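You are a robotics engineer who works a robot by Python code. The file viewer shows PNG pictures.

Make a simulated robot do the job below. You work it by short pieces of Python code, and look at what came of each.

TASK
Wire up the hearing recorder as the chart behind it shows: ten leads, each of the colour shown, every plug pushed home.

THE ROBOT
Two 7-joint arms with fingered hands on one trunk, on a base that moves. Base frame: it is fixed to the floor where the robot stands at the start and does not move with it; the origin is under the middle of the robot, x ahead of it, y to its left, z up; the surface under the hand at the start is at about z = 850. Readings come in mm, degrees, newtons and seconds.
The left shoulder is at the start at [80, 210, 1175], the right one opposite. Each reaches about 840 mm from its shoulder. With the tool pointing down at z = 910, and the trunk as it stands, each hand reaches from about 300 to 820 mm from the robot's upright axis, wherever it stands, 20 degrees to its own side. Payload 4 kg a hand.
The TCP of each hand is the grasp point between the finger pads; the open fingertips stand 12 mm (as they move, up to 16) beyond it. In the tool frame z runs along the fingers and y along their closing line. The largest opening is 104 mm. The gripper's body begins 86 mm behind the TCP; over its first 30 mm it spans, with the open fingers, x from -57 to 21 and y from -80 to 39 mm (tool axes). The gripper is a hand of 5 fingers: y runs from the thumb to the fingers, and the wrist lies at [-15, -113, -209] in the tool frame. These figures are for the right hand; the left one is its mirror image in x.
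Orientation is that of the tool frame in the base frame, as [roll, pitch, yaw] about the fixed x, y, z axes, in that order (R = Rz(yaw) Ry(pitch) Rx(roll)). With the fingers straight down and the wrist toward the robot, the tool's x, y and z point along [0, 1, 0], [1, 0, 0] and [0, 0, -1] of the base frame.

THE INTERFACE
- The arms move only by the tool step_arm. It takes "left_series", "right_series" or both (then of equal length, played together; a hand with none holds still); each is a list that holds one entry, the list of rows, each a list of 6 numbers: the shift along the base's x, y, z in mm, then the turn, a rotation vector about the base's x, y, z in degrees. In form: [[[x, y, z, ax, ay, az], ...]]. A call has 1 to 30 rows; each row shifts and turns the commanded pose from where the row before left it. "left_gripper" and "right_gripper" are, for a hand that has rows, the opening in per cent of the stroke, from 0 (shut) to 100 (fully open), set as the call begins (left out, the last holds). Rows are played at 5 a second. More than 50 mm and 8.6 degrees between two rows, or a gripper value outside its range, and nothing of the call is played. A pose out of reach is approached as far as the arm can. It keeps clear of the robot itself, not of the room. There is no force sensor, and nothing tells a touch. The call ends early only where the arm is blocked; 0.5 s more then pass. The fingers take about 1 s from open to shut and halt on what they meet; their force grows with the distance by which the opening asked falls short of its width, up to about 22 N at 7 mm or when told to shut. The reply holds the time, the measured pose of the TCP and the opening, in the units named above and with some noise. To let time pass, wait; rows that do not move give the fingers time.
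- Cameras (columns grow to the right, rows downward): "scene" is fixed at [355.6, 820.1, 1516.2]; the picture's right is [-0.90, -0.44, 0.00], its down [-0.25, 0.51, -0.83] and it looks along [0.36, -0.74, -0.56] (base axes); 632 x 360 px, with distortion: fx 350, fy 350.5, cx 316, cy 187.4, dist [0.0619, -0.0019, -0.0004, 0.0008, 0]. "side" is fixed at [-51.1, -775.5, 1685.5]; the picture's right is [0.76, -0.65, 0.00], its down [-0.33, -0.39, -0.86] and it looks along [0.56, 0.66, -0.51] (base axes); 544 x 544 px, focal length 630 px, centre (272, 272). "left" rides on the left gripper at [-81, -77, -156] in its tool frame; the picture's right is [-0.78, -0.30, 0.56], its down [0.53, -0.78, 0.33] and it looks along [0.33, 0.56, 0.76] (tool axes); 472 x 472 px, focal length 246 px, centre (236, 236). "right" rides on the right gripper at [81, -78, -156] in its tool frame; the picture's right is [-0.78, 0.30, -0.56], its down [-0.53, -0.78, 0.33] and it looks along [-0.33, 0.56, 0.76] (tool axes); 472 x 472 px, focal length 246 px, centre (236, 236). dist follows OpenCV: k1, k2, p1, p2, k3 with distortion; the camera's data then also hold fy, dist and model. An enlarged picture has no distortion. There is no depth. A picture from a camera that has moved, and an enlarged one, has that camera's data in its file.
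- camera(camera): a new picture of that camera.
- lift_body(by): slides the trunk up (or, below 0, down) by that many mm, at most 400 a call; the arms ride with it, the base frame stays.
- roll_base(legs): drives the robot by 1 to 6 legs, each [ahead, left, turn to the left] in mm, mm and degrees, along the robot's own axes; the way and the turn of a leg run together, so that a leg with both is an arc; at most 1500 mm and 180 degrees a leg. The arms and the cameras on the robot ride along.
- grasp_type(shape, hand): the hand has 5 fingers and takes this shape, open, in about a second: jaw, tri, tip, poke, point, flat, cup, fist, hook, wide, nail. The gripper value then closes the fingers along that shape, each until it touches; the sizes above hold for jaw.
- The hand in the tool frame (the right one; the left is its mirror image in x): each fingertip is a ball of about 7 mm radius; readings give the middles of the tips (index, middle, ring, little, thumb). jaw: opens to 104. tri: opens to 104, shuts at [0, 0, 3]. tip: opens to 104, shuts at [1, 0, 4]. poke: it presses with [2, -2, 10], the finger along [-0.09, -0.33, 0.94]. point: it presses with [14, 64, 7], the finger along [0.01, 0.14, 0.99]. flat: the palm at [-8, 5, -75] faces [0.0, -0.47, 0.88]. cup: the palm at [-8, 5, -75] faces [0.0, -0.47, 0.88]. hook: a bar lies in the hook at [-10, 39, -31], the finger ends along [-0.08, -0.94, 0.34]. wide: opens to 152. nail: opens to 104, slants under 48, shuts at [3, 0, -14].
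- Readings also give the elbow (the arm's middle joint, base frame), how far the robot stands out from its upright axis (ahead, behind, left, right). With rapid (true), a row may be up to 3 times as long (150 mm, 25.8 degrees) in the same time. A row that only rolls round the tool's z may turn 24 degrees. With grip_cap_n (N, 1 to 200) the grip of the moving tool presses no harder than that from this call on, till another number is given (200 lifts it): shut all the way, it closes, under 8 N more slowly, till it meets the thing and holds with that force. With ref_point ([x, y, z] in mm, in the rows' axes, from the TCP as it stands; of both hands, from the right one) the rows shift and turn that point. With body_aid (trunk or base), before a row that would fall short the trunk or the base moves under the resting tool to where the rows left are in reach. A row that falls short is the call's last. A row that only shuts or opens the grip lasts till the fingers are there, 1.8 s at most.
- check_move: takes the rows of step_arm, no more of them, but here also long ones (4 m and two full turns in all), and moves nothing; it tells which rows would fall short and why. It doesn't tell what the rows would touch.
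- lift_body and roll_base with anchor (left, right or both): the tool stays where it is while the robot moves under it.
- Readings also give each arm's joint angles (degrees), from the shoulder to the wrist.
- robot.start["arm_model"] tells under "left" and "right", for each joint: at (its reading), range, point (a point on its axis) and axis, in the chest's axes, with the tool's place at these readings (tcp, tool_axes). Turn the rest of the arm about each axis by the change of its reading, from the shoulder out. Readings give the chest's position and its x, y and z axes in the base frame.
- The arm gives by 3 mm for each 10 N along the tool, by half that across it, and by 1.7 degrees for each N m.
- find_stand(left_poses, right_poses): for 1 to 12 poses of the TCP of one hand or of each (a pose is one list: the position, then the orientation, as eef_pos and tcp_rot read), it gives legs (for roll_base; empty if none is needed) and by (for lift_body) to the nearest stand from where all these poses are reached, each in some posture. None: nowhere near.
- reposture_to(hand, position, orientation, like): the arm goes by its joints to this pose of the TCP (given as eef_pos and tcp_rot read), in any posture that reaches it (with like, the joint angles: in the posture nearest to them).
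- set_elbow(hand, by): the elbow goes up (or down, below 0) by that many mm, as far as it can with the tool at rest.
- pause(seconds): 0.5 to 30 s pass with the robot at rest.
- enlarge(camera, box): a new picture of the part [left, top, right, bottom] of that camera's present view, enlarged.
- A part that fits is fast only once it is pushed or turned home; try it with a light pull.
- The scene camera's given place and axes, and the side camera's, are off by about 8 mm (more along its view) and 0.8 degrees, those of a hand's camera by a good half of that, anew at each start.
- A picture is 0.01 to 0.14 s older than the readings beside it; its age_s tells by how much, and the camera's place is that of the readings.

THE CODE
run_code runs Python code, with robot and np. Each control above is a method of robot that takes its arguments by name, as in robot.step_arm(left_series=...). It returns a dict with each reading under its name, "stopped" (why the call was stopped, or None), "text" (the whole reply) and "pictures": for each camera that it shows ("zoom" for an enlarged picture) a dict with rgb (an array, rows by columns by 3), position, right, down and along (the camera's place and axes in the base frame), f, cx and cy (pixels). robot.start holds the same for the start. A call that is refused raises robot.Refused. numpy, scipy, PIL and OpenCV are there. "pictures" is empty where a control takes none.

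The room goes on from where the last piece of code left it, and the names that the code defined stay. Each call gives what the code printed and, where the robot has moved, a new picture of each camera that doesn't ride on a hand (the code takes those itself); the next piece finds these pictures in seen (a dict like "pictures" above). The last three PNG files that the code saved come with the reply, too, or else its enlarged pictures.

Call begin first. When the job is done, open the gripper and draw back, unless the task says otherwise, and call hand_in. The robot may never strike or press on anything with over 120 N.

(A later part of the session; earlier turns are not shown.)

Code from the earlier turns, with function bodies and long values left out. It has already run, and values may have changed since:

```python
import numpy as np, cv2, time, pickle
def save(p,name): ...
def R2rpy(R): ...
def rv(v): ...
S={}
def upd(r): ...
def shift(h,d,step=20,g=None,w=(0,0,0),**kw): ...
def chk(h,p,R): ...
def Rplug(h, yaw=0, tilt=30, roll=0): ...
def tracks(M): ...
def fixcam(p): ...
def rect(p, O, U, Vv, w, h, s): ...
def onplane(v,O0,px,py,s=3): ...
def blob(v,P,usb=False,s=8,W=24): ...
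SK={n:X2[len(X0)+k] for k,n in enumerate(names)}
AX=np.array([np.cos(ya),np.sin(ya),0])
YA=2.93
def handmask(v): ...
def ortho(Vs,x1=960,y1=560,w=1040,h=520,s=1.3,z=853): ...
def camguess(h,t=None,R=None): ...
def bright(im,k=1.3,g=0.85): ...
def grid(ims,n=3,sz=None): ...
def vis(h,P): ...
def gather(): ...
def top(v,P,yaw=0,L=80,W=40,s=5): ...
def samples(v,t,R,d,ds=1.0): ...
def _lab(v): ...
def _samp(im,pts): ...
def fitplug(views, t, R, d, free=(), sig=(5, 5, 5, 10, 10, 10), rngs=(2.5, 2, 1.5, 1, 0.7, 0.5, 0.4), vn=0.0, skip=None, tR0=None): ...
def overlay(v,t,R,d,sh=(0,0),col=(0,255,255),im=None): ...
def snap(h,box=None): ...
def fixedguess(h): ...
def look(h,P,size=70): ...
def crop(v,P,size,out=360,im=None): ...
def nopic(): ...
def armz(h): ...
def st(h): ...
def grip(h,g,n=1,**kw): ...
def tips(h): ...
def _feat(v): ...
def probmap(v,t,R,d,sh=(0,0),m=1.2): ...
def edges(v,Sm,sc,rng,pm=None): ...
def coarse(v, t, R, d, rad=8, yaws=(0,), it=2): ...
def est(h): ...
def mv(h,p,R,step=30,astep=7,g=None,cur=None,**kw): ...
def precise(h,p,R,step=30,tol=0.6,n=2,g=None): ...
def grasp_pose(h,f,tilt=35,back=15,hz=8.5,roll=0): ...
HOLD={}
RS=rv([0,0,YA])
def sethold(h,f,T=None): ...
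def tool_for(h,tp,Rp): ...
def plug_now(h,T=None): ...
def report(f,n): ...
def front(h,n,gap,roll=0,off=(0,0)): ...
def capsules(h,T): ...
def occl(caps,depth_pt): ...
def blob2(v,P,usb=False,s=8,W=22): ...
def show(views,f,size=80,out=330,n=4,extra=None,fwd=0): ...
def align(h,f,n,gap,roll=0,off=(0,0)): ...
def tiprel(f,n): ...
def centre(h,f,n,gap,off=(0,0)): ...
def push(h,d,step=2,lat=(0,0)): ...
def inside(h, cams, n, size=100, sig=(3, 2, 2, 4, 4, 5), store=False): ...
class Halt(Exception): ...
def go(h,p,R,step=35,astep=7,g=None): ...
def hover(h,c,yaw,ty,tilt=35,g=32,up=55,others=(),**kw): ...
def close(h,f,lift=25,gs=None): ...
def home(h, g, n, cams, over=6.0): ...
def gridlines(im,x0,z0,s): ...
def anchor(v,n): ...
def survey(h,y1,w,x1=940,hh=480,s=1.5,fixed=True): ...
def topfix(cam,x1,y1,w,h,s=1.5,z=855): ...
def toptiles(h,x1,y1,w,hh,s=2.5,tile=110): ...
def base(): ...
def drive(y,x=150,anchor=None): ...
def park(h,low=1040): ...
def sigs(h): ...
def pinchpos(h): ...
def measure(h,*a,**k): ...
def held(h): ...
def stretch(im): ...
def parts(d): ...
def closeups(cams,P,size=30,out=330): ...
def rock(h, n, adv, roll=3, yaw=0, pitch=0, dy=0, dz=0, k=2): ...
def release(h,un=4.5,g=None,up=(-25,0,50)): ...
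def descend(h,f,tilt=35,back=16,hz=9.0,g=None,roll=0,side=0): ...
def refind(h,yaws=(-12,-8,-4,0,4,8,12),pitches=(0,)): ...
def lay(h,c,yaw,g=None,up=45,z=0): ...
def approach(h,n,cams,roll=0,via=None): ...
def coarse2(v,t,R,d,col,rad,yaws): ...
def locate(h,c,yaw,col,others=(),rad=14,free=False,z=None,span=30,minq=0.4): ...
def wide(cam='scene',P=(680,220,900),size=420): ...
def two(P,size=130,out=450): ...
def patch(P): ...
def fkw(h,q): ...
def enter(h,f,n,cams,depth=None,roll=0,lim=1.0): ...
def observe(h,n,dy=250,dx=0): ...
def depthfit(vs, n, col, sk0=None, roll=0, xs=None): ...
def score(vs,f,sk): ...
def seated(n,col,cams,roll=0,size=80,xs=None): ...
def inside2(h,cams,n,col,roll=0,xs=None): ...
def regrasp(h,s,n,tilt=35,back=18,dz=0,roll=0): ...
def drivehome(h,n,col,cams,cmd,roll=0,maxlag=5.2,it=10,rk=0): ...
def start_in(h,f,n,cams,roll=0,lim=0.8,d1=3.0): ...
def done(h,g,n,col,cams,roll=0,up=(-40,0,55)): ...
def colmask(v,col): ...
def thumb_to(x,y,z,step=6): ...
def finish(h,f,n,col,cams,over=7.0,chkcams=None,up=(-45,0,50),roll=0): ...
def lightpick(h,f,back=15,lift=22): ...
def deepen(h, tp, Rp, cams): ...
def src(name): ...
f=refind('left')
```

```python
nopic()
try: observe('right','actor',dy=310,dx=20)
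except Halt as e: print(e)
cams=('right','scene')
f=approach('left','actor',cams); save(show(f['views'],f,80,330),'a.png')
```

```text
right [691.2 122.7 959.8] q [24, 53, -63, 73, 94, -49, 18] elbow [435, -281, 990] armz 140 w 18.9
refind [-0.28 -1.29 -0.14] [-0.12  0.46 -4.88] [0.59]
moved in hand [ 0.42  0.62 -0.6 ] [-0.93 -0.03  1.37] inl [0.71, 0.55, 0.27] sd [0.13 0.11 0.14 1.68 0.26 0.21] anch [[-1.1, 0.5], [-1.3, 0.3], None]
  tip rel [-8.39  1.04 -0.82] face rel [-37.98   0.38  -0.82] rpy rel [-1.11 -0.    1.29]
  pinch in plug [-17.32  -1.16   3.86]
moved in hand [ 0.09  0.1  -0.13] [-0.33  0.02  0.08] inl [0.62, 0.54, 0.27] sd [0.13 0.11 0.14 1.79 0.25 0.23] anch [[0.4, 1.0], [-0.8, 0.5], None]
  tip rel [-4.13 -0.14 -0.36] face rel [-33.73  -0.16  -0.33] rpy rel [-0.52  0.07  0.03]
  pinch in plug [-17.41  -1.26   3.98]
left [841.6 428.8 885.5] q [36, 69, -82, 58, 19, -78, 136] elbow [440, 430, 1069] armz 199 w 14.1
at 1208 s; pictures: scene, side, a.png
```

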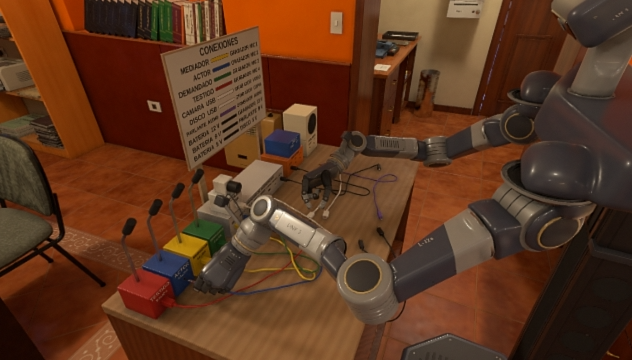

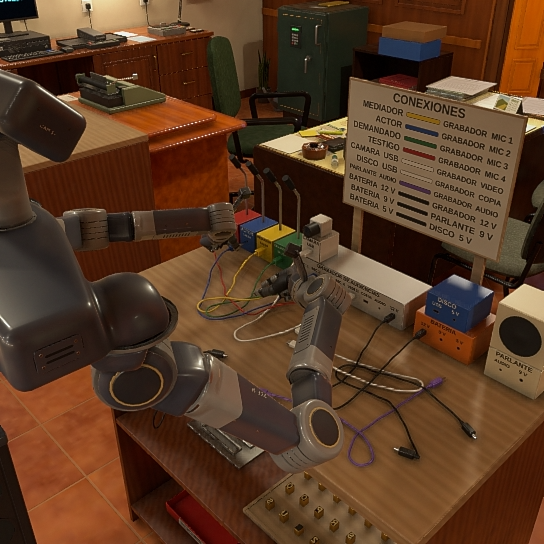

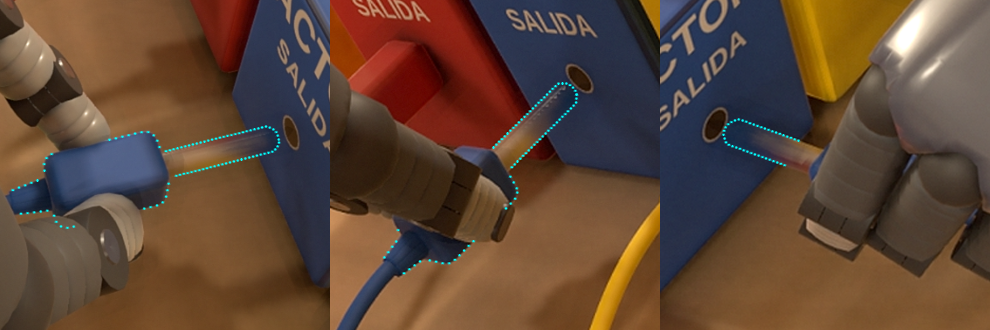

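```python
nopic()
s=finish('left',f,'actor','blue',cams,chkcams=('right','scene'),up=(-50,0,60))
```

```text
moved in hand [-0.25 -0.15  0.46] [0.13 0.14 0.07] inl [0.63, 0.58, 0.31] sd [0.12 0.11 0.14 1.75 0.23 0.21] anch [[-0.7, 0.3], [-0.6, 0.4], None]
  tip rel [-2.64 -0.46  0.49] face rel [-32.24  -0.54   0.57] rpy rel [-0.41  0.15  0.15]
  pinch in plug [-17.17  -1.08   3.48]
moved in hand [0.06 0.27 0.14] [ 0.23 -0.    1.55] inl [0.51, 0.37, 0.17] w 14.8 hand says face [-25.66  -0.88   0.05]
  tip rel [3.99 0.23 0.13] face rel [-25.6   -0.6    0.19] rpy rel [-0.11  0.1   1.62]
moved in hand [-0.31 -0.25  0.35] [1.11 0.63 0.46] inl [0.47, 0.35, 0.11] w 14.8 hand says face [-21.08  -0.06   0.04]
  tip rel [ 8.21 -0.07 -0.01] face rel [-21.39  -0.3    0.39] rpy rel [0.76 0.76 0.46]
moved in hand [-2.2  -0.13  0.29] [ 0.53 -0.06 -1.24] inl [0.26, 0.1, 0.0] w 13.8 hand says face [-8.47  0.84  0.08]
  tip rel [18.92  0.29  0.18] face rel [-10.67   0.69   0.39] rpy rel [ 0.19  0.4  -0.78]
Traceback (most recent call last):
  File "code151", line 2, in <module>
    s=finish('left',f,'actor','blue',cams,chkcams=('right','scene'),up=(-50,0,60))
Halt: stuck
at 1215 s; pictures: scene, side, a.png
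```

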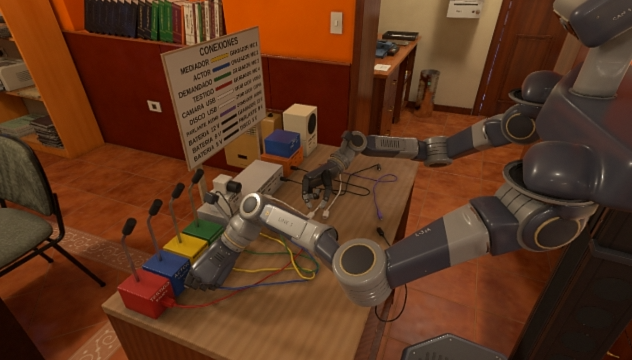

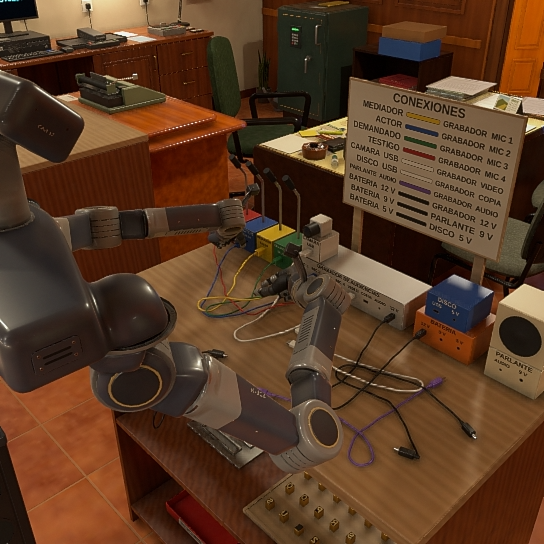

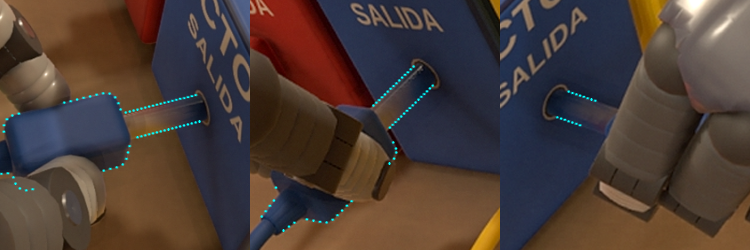

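```python
nopic()
push('left',5,step=1.5,lat=(-0.3,-0.2)); g=inside2('left',cams,'actor','blue'); save(show(g['views'],g,60,300),'a.png')
x=(g['t']-SK['actor'])@AX
if x>-7.5:
    push('left',5,step=1.5); g=inside2('left',cams,'actor','blue'); g['cmd']=7; save(show(g['views'],g,60,300),'a.png')
```

```text
face [-3.13 -0.39  0.2 ] rpy [-0.44  3.1   0.91] hand [-1.55 -0.26 -0.38] inl [0.2, 0.04, 0.0] w 13.8
face [-0.64 -0.01  0.25] rpy [-0.13  0.12 -0.44] hand [ 1.46  0.43 -0.7 ] inl [0.19, 0.09, 0.0] w 13.8
at 1218 s; pictures: scene, side, a.png
```

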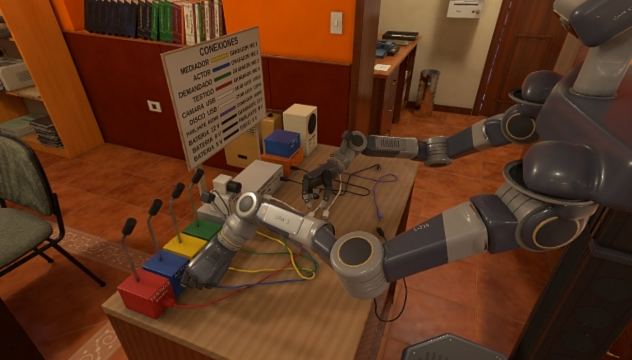

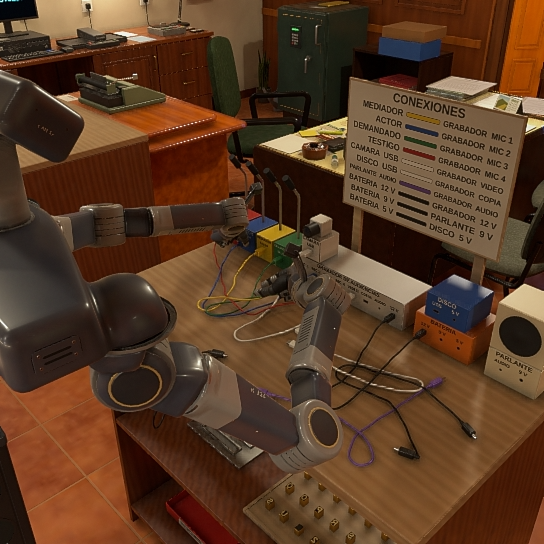

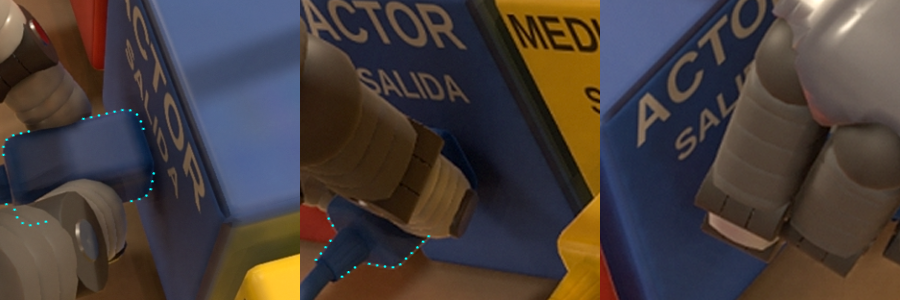

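```python
nopic()
push('left',1.5,step=1); g=inside2('left',('right',),'actor','blue'); g['cmd']=8.5
s=done('left',g,'actor','blue',('right','scene'),up=(-60,0,70))
```

```text
face [-0.62  0.26  0.4 ] rpy [ 0.2   1.   -0.29] hand [ 1.62  0.88 -0.59] inl [0.19, 0.06] w 13.8
actor face rel [-0.07  0.28  0.35] rpy [-0.87  0.16 -0.04] inl [0.29, 0.36]
at 1225 s; pictures: scene, side, a.png
```

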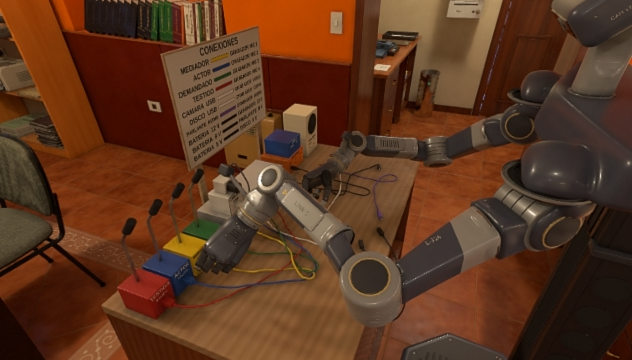

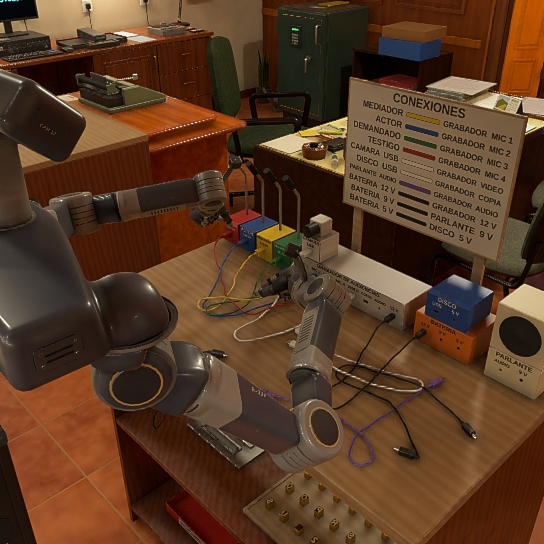

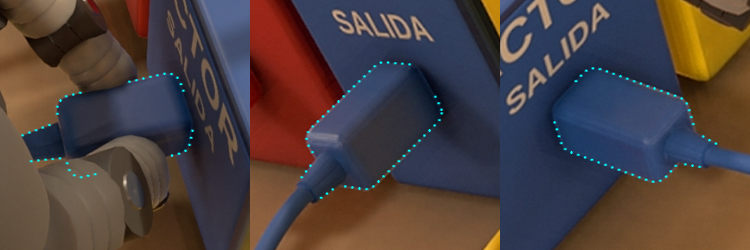

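```python
nopic()
shift('left',[-60,0,60],step=30); park('left')
shift('right',[-40,-60,60],step=30); park('right')
drive(330,x=120)
save(topfix('side',980,200,720,540,1.5),'a.png')
```

```text
left [ 601.2  510.3 1021.4] q [94, 66, -62, 105, 60, -78, 51] elbow [190, 514, 1045] armz 336 w 19.7
right [ 600.1 -430.7 1021.4] q [95, 67, -64, 105, 61, -77, 52] elbow [188, -442, 1053] armz 338 w 21.8
base [120.1 331.3  -0.2]
at 1238 s; pictures: scene, side, a.png
```

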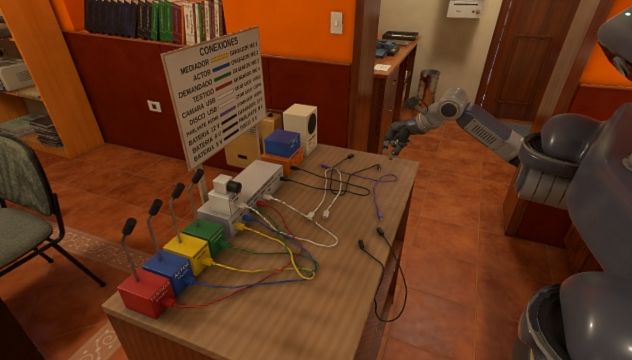

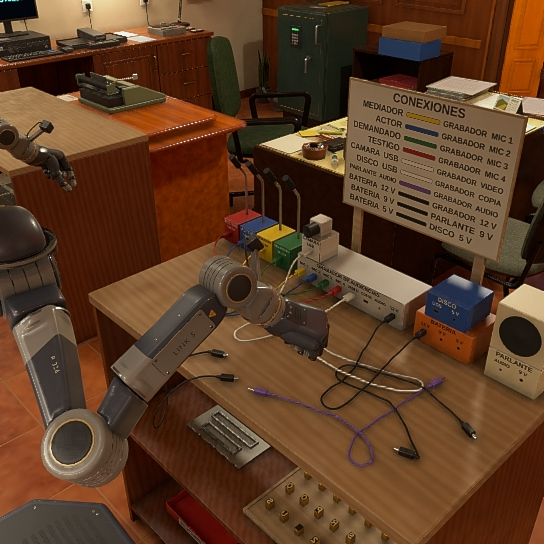

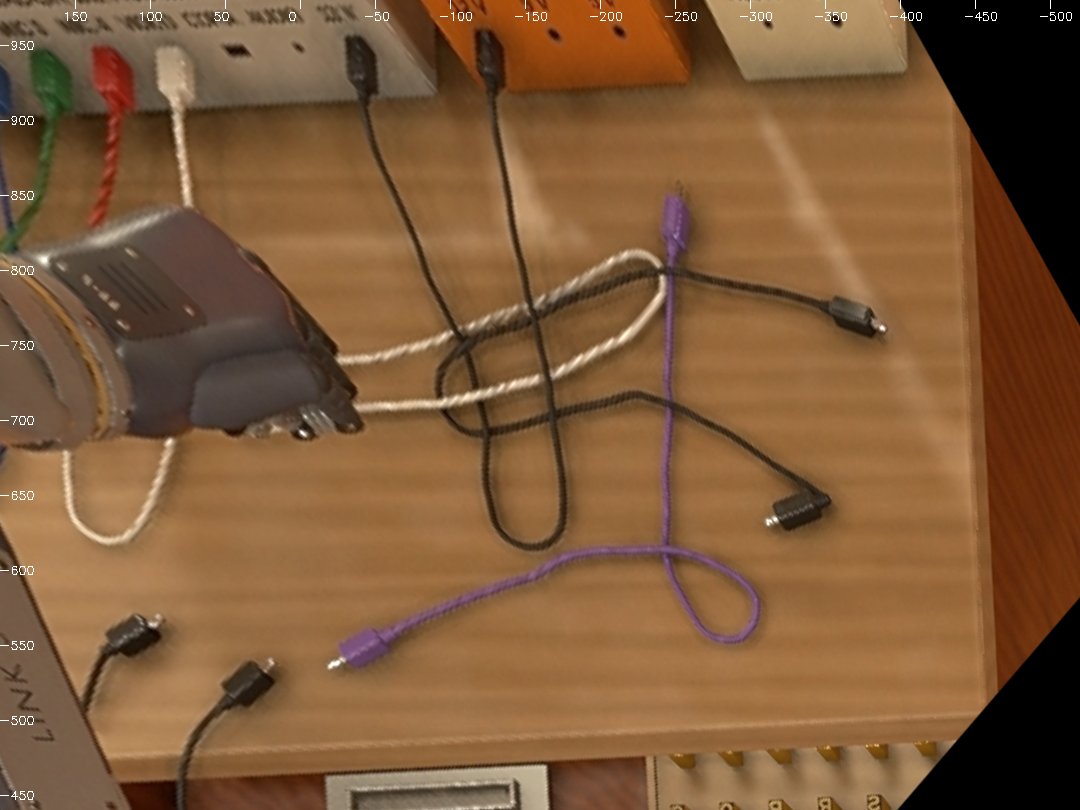

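```python
nopic()
code='''
def observe2(h,n,dx=-115,dy=240,dz=65,tilt=65,yaw=115):
    s=1 if h=='left' else -1; P=SK[n]
    go(h,[P[0]+dx,P[1]+s*dy,P[2]+dz],Rplug(h,-s*yaw,tilt),g=18,step=25); upd(robot.pause(seconds=0.5)); st(h)
'''
open('lib36.py','w').write(code); exec(code)
drive(300,x=150)
go('right',[700,-60,990],Rplug('right',70,35),step=30)
f=hover('right',(743,48),90,'white',g=29,up=55,minq=0.25); save(show(f['views'],f,110,450),'a.png'); st('right')
```

```text
base [149.8 294.8   0.1]
plug [743.88  52.44 854.66] rpy [-0.11 -0.   85.13] inl [0.78] coarse 0.6
right [715.9  40.8 911. ] q [65, 55, -69, 82, 78, -60, 14] elbow [314, -138, 1001] armz 181 w 30.4
at 1244 s; pictures: scene, side, a.png
```

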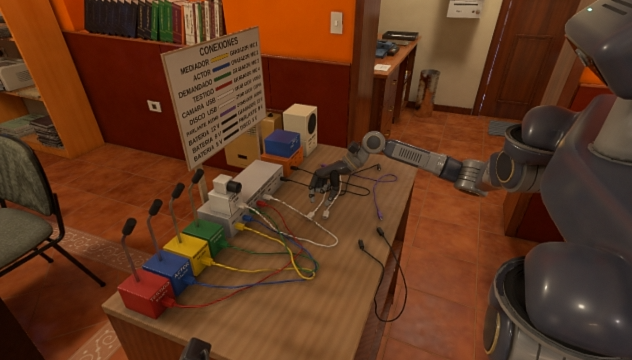

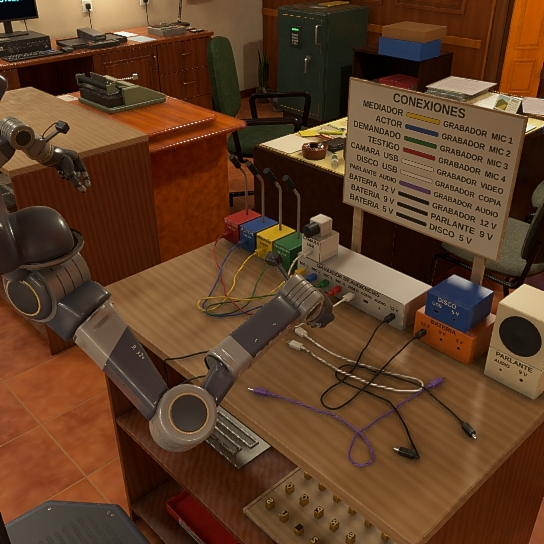

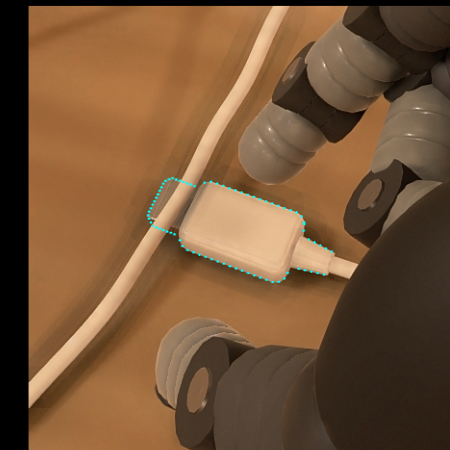

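```python
nopic()
h='right'
descend(h,f,hz=8.4,back=13); grip(h,20); grip(h,5,4,grip_cap_n=6); sethold(h,f,est(h))
shift(h,-f['R'][:,0]*18+[0,0,2],step=4); shift(h,[0,0,25],step=5); upd(robot.pause(seconds=0.5)); print('w',S[h+'_gripper_width']); held(h)
f=refind(h,yaws=(-6,-3,0,3,6),pitches=(0,-6,6)); print(pinchpos(h)); save(show(f['views'],f,70,400),'a.png')
```

```text
down err [ 0.18 -0.23 -1.63]
w 16.0
refind [ 0.49  0.8  -0.04] [0.02 0.87 0.13] [0.49]
[-13.08  -0.54   5.35]
at 1254 s; pictures: scene, side, a.png
```

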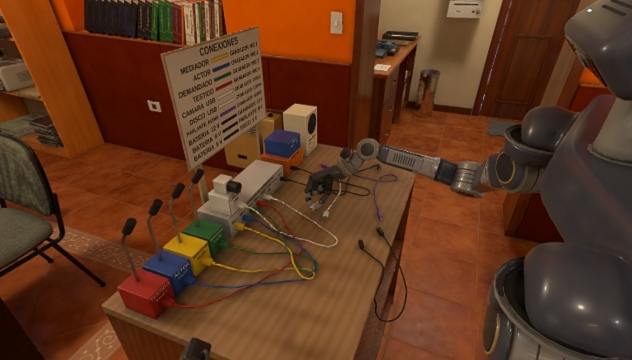

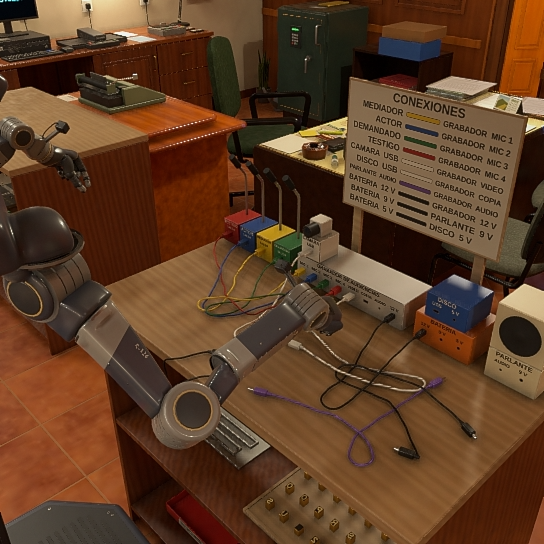

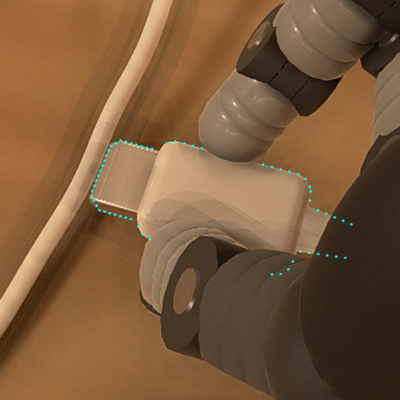

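```python
nopic()
shift(h,[10,0,25],step=6)
go(h,[790,35,915],Rplug(h,45,35),step=10,astep=4); held(h)
tp=SK['mic4']-AX*(8.9+2.0)+[0,0,12.4]
go(h,*tool_for(h,tp+[-14,0,16],RS),step=10,astep=4); upd(robot.pause(seconds=0.5)); held(h)
f=refind(h,yaws=(-6,-3,0,3,6),pitches=(0,-6)); print(pinchpos(h)); save(show(f['views'],f,70,400),'a.png'); st(h); st('left')
print(chk('left',SK['mic4']+[-150,240,85],Rplug('left',-115,65))['text'][:200])
```

```text
refind [0.23 1.03 1.54] [-0.33 -5.6   0.36] [0.54]
[-12.89  -1.52   5.08]
right [872.3  94.1 917.3] q [10, 64, -59, 52, 2, -88, 131] elbow [488, 26, 1038] armz 188 w 12.5
left [ 601.9  769.1 1020. ] q [94, 66, -63, 105, 60, -78, 51] elbow [187, 775, 1043] armz 335 w 19.7
every row is in reach
left fingertips at the last pose, as now bent (base frame): [[776.0, 324.0, 965.0], [777.0, 379.0, 978.0], [780.0, 393.0, 967.0], [784.0, 403.0, 960.0], [743.0, 340.0, 965.0]]
at 1264 s; pictures: scene, side, a.png
```

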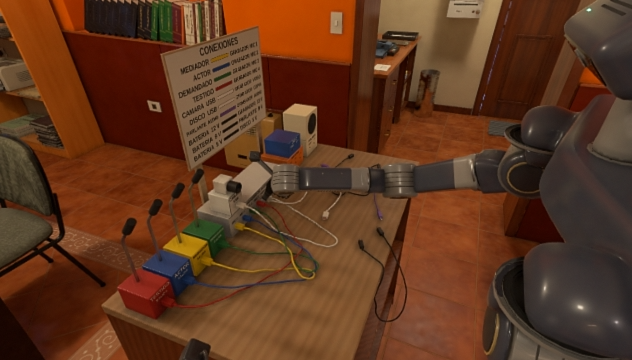

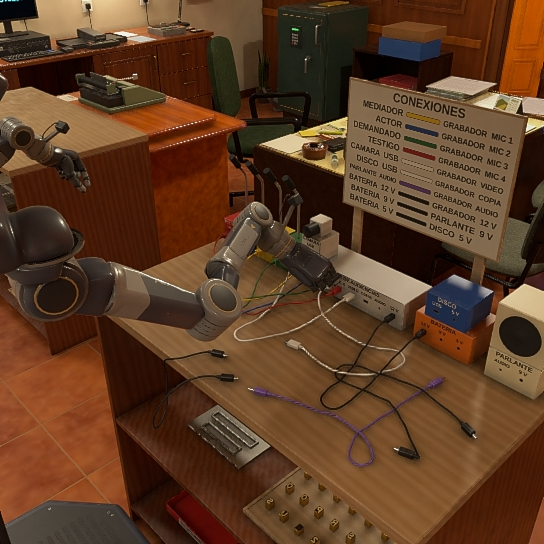

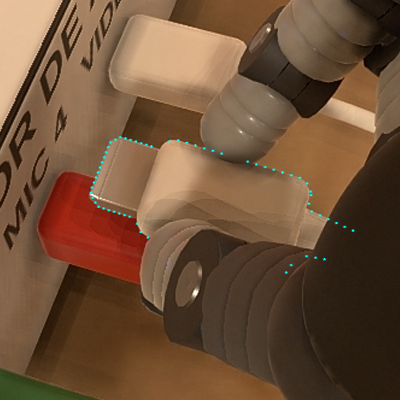

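```python
nopic()
go('left',[660,520,1000],Rplug('left',-90,50),step=35); observe2('left','mic4',dx=-150,dy=270,dz=85)
code='''
def held(h):
    if S[h+'_gripper_width']<HOLD[h]['d']['W']-6.5: raise Halt('lost the plug, width %.1f'%S[h+'_gripper_width'])
'''
open('lib36.py','a').write(code); exec(code)
f=measure(h,('left','side'),sig=(2,2,2,3,4,5)); save(show(f['views'],f,60,330),'a.png'); print(R2rpy(f['R']),tp-f['t'],S['right_gripper_width'])
```

```text
left [760.6 366.9 966.9] q [29, 59, -52, 48, 111, -70, -5] elbow [441, 643, 1012] armz 162 w 18.6
moved in hand [ 0.18 -0.62 -1.51] [ 0.4  -1.11  1.05] inl [0.56, 0.15, 0.0] sd [0.25 0.36 0.43 1.94 1.06 0.64] anch []
  pinch in plug [-12.95  -0.61   6.84]
[-0.07 -6.49  4.1 ] [ 12.7    0.92 -15.45] 12.9
at 1269 s; pictures: scene, side, a.png
```

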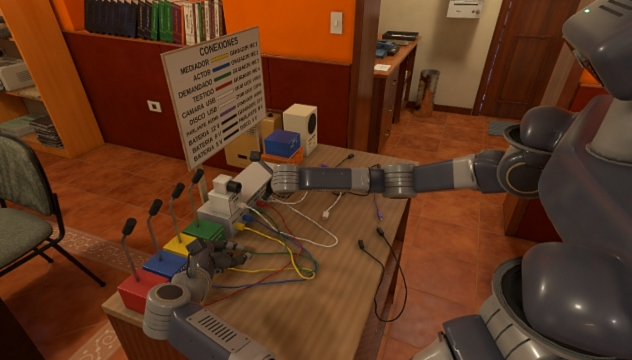

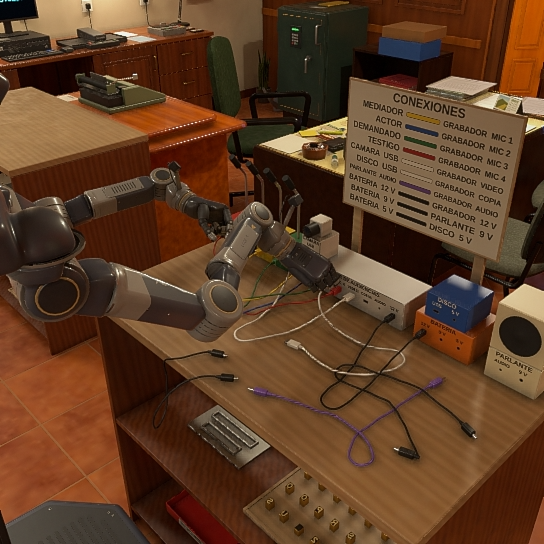

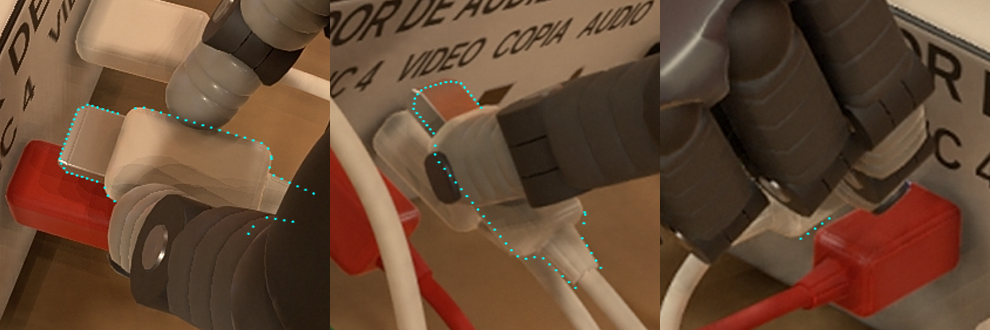

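```python
nopic()
Rp=RS@rv([0,-4,0])
f=deepen(h,tp+[0,0,0.8],Rp,('left',)); print(S['right_gripper_width'])
```

```text
refind [ 0.11 -0.02  0.09] [-0.    0.34 -0.11] [0.46]
moved in hand [ 0.17 -0.35 -0.96] [-1.01 -0.68  0.5 ] inl [0.45, 0.16] sd [0.28 0.37 0.4  1.4  1.   0.66] anch []
  pinch in plug [-13.18  -0.3    7.78]
to step [ 0.1   0.08 -4.56] pinch 7.778126070622541
moved in hand [ 0.09  1.34 -1.04] [-0.74  3.4   2.84] inl [0.5, 0.16] sd [0.26 0.36 0.38 1.63 0.79 0.58] anch []
  pinch in plug [-13.11  -0.31   0.67]
moved in hand [ 2.02 -1.57 -1.04] [ 0.74 -0.22  0.76] inl [0.28, 0.14] sd [0.27 0.39 0.43 1.4  2.56 1.36] anch []
  pinch in plug [-15.82   0.81  -0.12]
[-0.15 -0.77  6.59]
13.5
at 1279 s; pictures: scene, side, a.png
```

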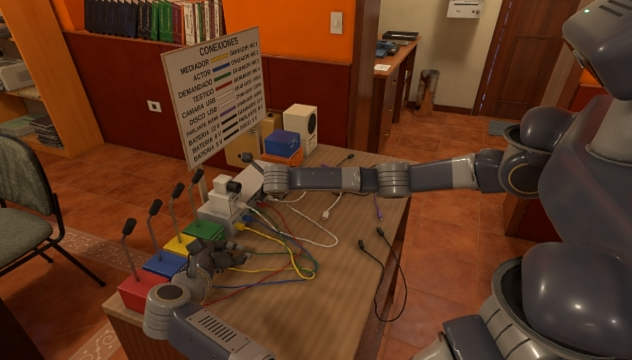

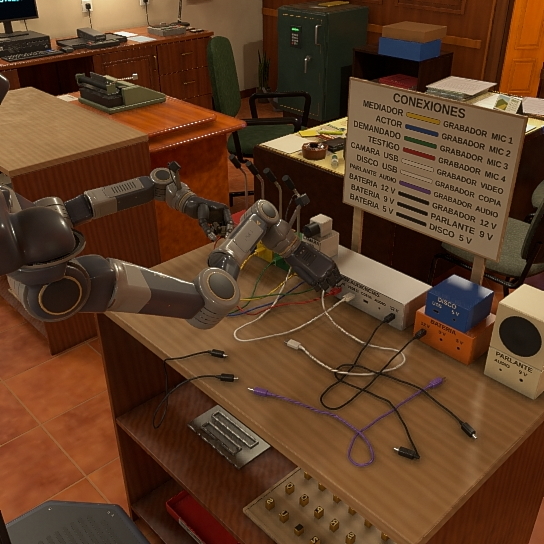

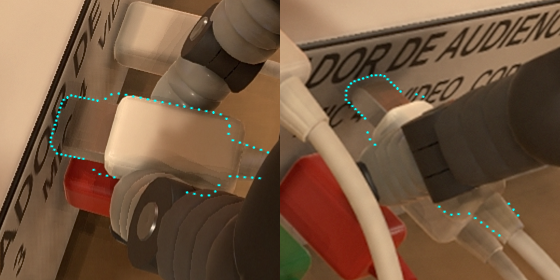

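```python
nopic()
H=HOLD[h]; H['t']=H['t']+H['R']@np.array([-2.2,1.0,0])
shift(h,RS@np.array([-30,0,8.]),step=10)
go(h,*front(h,'copia',34,0,(0,25)),step=15,astep=4); go(h,*front(h,'copia',30,0,(0,5)),step=12); upd(robot.pause(seconds=0.5)); held(h)
observe2('left','copia',dx=-150,dy=290,dz=95)
f=refind(h,yaws=(-8,-4,0,4,8),pitches=(0,-5,5)); f=measure(h,('left','side'),'copia',sig=(2,2,2,3,4,5)); save(show(f['views'],f,70,330),'a.png')
```

```text
left [764.1 306.9 976.3] q [23, 60, -54, 50, 110, -64, -1] elbow [457, 623, 1017] armz 167 w 18.6
refind [-0.65 -0.97  1.43] [-0.06 -3.47 -1.37] [0.53]
moved in hand [-0.02  0.06  0.21] [ 1.46  2.62 -1.26] inl [0.53, 0.38, 0.0] sd [0.13 0.22 0.24 1.1  0.71 0.61] anch [[-0.2, -0.5], [-0.4, -0.4], None]
  tip rel [-31.89  -1.02   6.34] face rel [-40.78  -0.58   6.23] rpy rel [ 1.76 -0.72 -2.8 ]
  pinch in plug [-12.98   0.09  -1.57]
at 1285 s; pictures: scene, side, a.png
```

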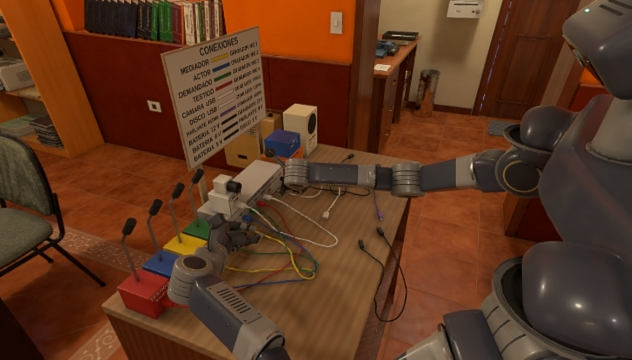

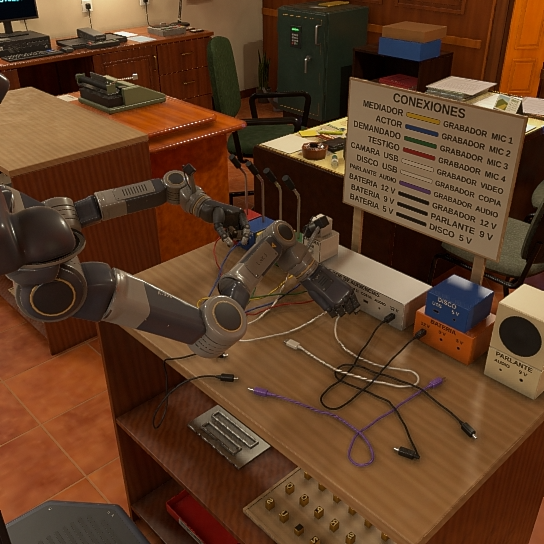

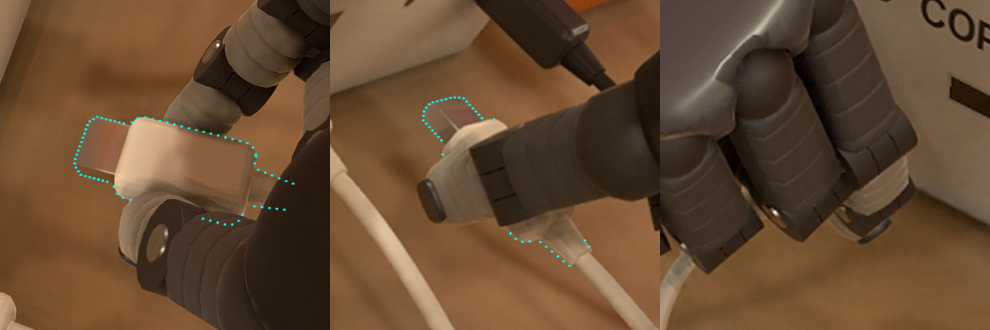

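```python
nopic()
cams=('left',)
align(h,f,'copia',9); f=measure(h,cams,'copia'); align(h,f,'copia',5); f=measure(h,cams,'copia'); save(show(f['views'],f,55,400),'b.png')
cmd=start_in(h,f,'copia',cams)
g=inside2(h,cams,'copia','white'); save(show(g['views'],g,55,400),'a.png')
```

```text
moved in hand [-0.16  0.44 -0.31] [-0.04  0.28  0.49] inl [0.47, 0.2] sd [0.15 0.25 0.27 0.89 0.71 0.64] anch [[0.2, -0.2], [-0.1, -0.5]]
  tip rel [-8.33  0.94 -0.02] face rel [-17.23   0.84   0.01] rpy rel [0.08 0.21 0.67]
  pinch in plug [-12.81  -0.23  -1.32]
moved in hand [0.   0.12 0.03] [-0.17 -0.16  0.4 ] inl [0.45, 0.21] sd [0.16 0.24 0.27 0.87 0.73 0.75] anch [[0.4, -0.4], [-0.1, -0.5]]
  tip rel [-5.59  0.06  0.22] face rel [-14.49  -0.02   0.21] rpy rel [-0.48 -0.09  0.56]
  pinch in plug [-12.82  -0.26  -1.32]
  no anchor right [15.3  5.8]
  no anchor left [13.  11.1]
moved in hand [ 1.79 -0.38 -0.68] [ 0.01 -0.2  -0.02] inl [0.3, 0.13] sd [0.17 0.28 0.29 0.85 1.15 1.03] anch [None, None]
  tip rel [-0.   -0.45 -0.33] face rel [-8.9  -0.53 -0.38] rpy rel [-0.58 -0.32  0.55]
  pinch in plug [-14.61   0.12  -0.59]
moved in hand [-2.08  0.61  1.06] [-0.06  0.14  0.07] inl [0.24, 0.14] w 13.8 hand says face [-6.09  0.16 -0.96]
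  tip rel [0.72 0.86 0.11] face rel [-8.18  0.76  0.09] rpy rel [-0.59 -0.16  0.64]
face [-8.22  0.5  -0.21] rpy [ 0.31  0.57 -0.1 ] hand [-6.09  0.16 -0.96] inl [0.17, 0.06] w 13.8
at 1291 s; pictures: scene, side, b.png, a.png
```

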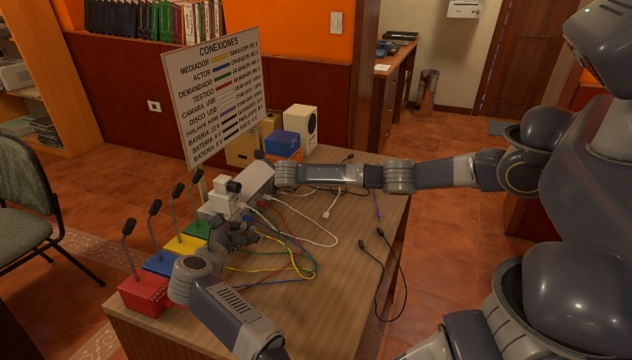

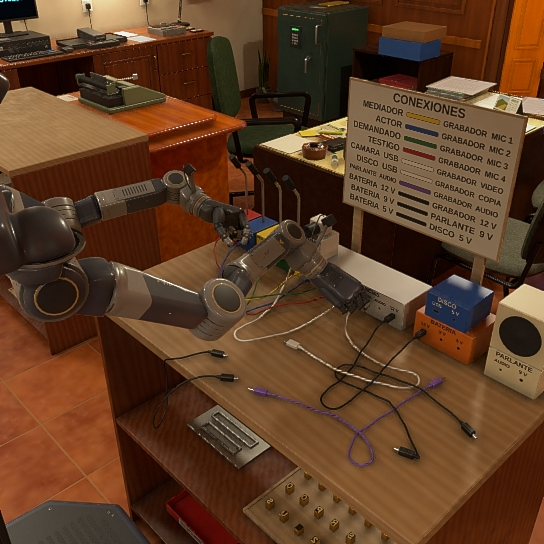

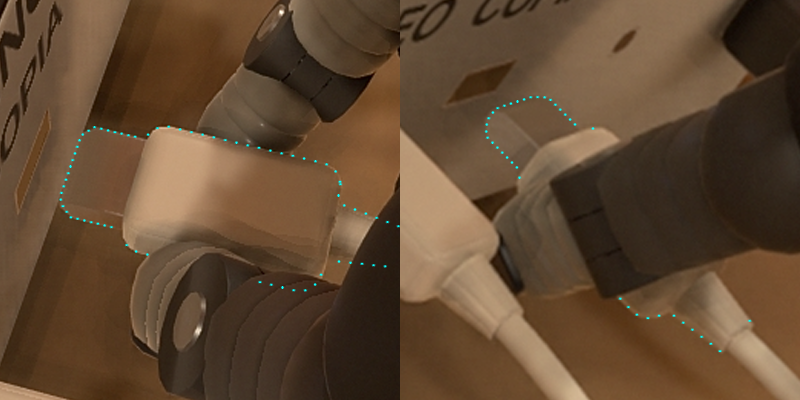

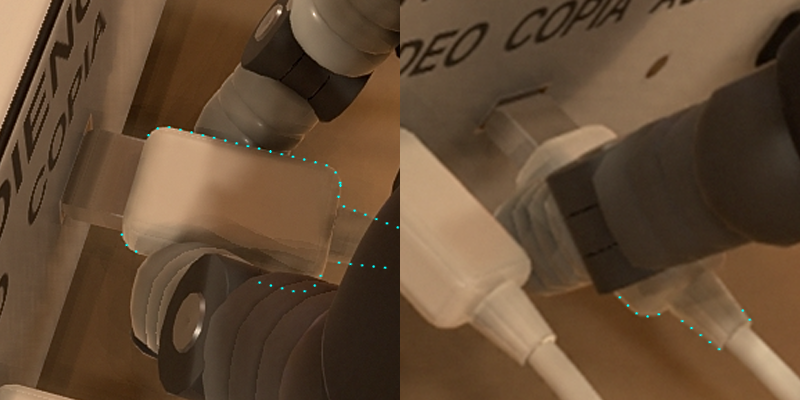

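```python
nopic()
sethold(h,g); print(pinchpos(h)); cmd=-8.0
g=drivehome(h,'copia','white',cams,cmd,rk=2,it=7); save(show(g['views'],g,55,400),'a.png')
```

```text
[-12.47  -0.41  -1.54]
face [-8.22  0.48 -0.23] rpy [ 0.46  0.5  -0.04] hand [-8.22  0.5  -0.21] inl [0.16, 0.06] w 13.8
face [-5.69 -0.52  0.3 ] rpy [-1.63  0.9   0.72] hand [-5.36 -0.81  1.08] inl [0.16, 0.06] w 13.9
face [-4.82 -0.75  0.19] rpy [ 0.58 -2.04  2.53] hand [-3.72 -1.36  0.34] inl [0.18, 0.06] w 13.9
face [ 0.44 -0.88  0.22] rpy [-2.85 -3.37  0.98] hand [ 0.71 -1.53 -0.04] inl [0.07, 0.05] w 14.0
face [ 0.47 -0.65  0.12] rpy [-4.38 -1.86  0.5 ] hand [ 1.81 -1.07  0.39] inl [0.15, 0.05] w 13.9
face [ 0.62 -0.68  0.05] rpy [-6.58 -1.8   1.25] hand [ 2.26 -0.94  1.39] inl [0.11, 0.11] w 13.9
lag 4.7
at 1302 s; pictures: scene, side, a.png
```

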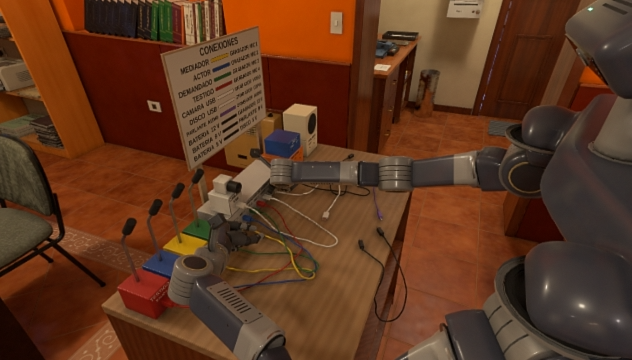

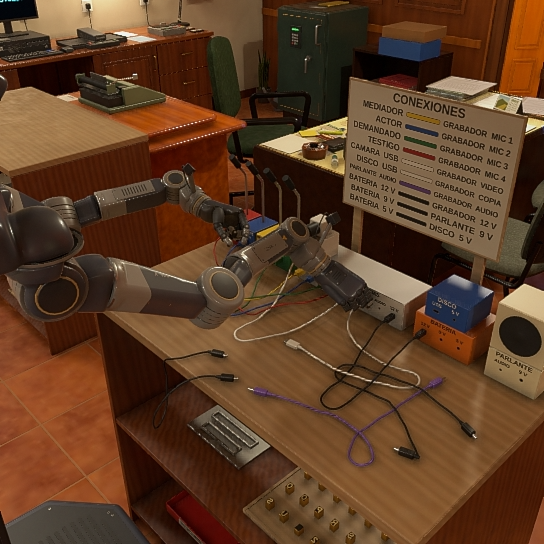

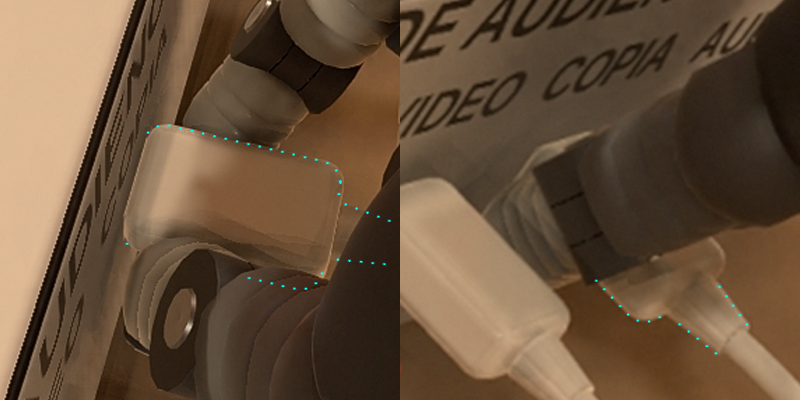

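```python
nopic()
s=done(h,g,'copia','white',('left','side'),up=(-60,-10,70))
```

```text
copia face rel [ 0.4  -0.01  0.11] rpy [-2.28  0.11  0.09] inl [0.32, 0.55]
at 1307 s; pictures: scene, side, a.png
```

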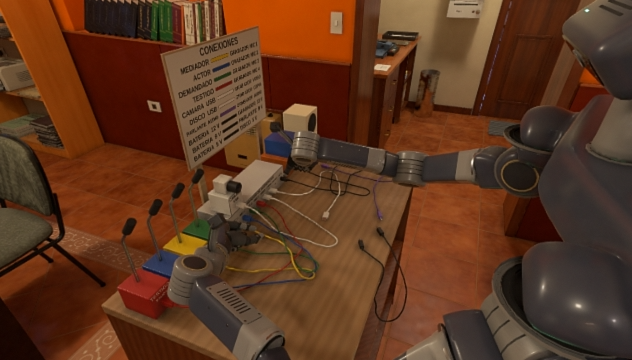

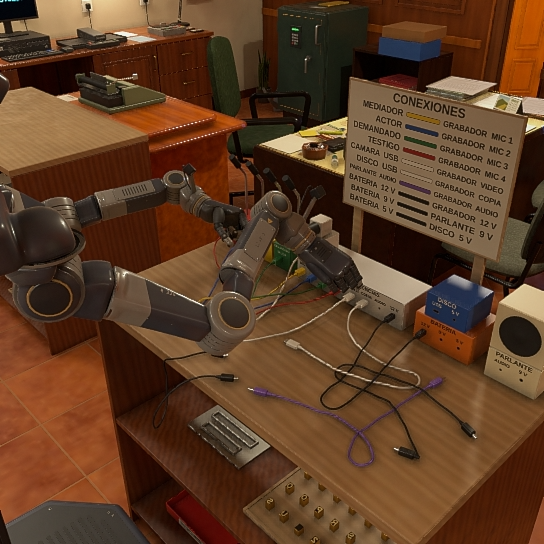

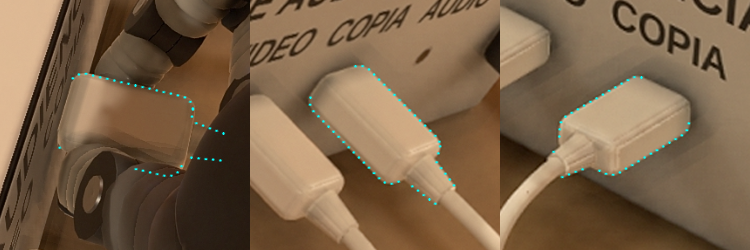

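```python
nopic()
shift('left',[-30,60,50],step=30); shift(h,[-50,-30,50],step=30)
drive(200,x=40)
go(h,[620,-120,990],Rplug(h,60,35),step=30)
f=hover(h,(548,-42),112,'purple',g=26,up=55,minq=0.25); save(show(f['views'],f,90,450),'a.png'); st(h)
```

```text
base [ 39.4 200.3  -0. ]
plug [547.95 -43.67 855.61] rpy [  0.09   0.05 118.88] inl [0.76] coarse 0.9
right [526.4 -58.8 912.2] q [68, 50, -60, 83, 87, -82, -10] elbow [184, -220, 976] armz 210 w 28.8
at 1317 s; pictures: scene, side, a.png
```

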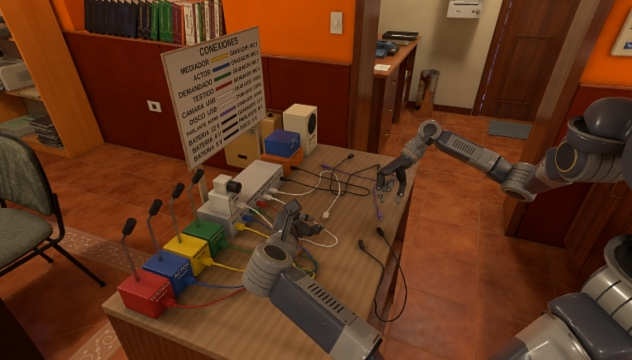

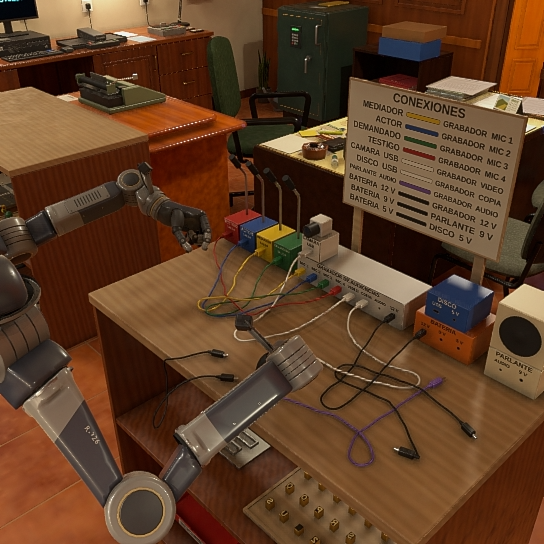

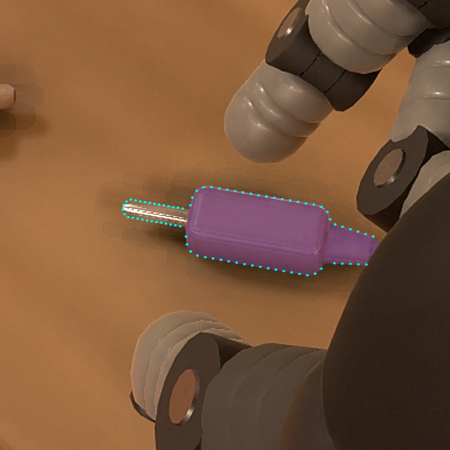

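```python
nopic()
descend(h,f,hz=8.0,back=16); grip(h,15); grip(h,1,4,grip_cap_n=8); sethold(h,f,est(h))
shift(h,[0,0,30],step=6); upd(robot.pause(seconds=0.5)); print('w',S[h+'_gripper_width']); held(h)
f=refind(h,yaws=(-6,-3,0,3,6),pitches=(0,-6,6)); f=measure(h,('scene','side'),sig=(2,2,2,3,4,5)); save(show(f['views'],f,70,330),'a.png')
```

```text
down err [-0.05  0.81 -0.79]
w 10.4
refind [ 0.78  1.07 -1.81] [-0.3   5.26  0.92] [0.59]
moved in hand [ 0.44 -0.2  -0.38] [-0.29 -6.04  2.69] inl [0.62, 0.55, 0.21] sd [0.2  0.19 0.24 1.93 0.48 0.26] anch []
  pinch in plug [-17.75   0.1    5.51]
at 1326 s; pictures: scene, side, a.png
```

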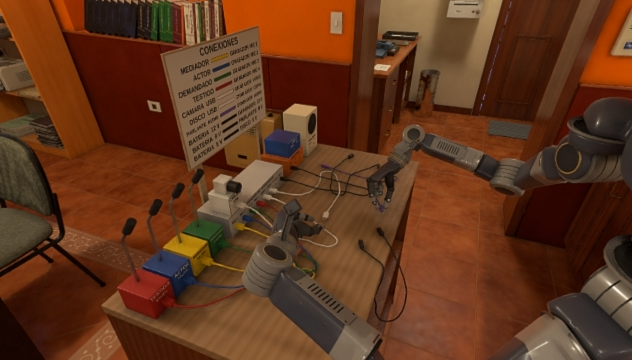

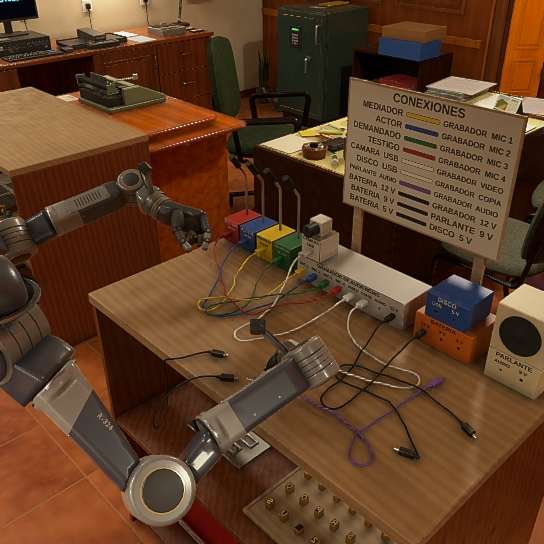

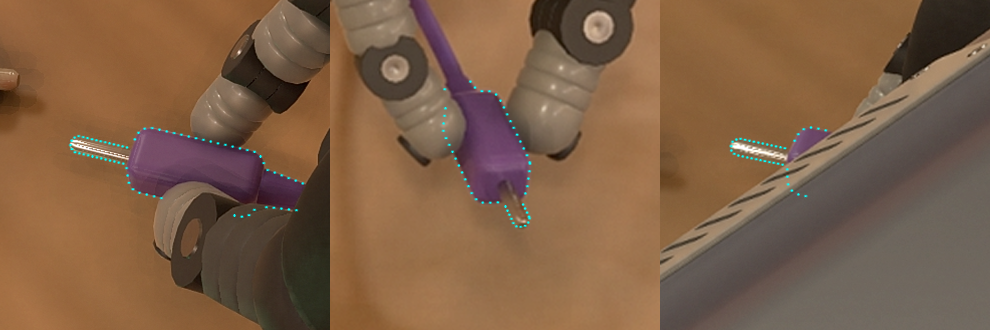

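```python
nopic()
go(h,[670,-35,925],Rplug(h,105,35),step=12,astep=4); upd(robot.pause(seconds=0.5)); held(h)
w=locate(h,(703,20),105,'white',others=('scene',),minq=0.25); save(show(w['views'],w,90,400),'a.png')
```

```text
plug [695.43  16.33 854.63] rpy [ -0.     0.08 126.15] inl [0.05, 0.02] coarse 0.11
Traceback (most recent call last):
  File "code166", line 3, in <module>
    w=locate(h,(703,20),105,'white',others=('scene',),minq=0.25); save(show(w['views'],w,90,400),'a.png')
Halt: poor fit
at 1329 s; pictures: scene, side, a.png
```

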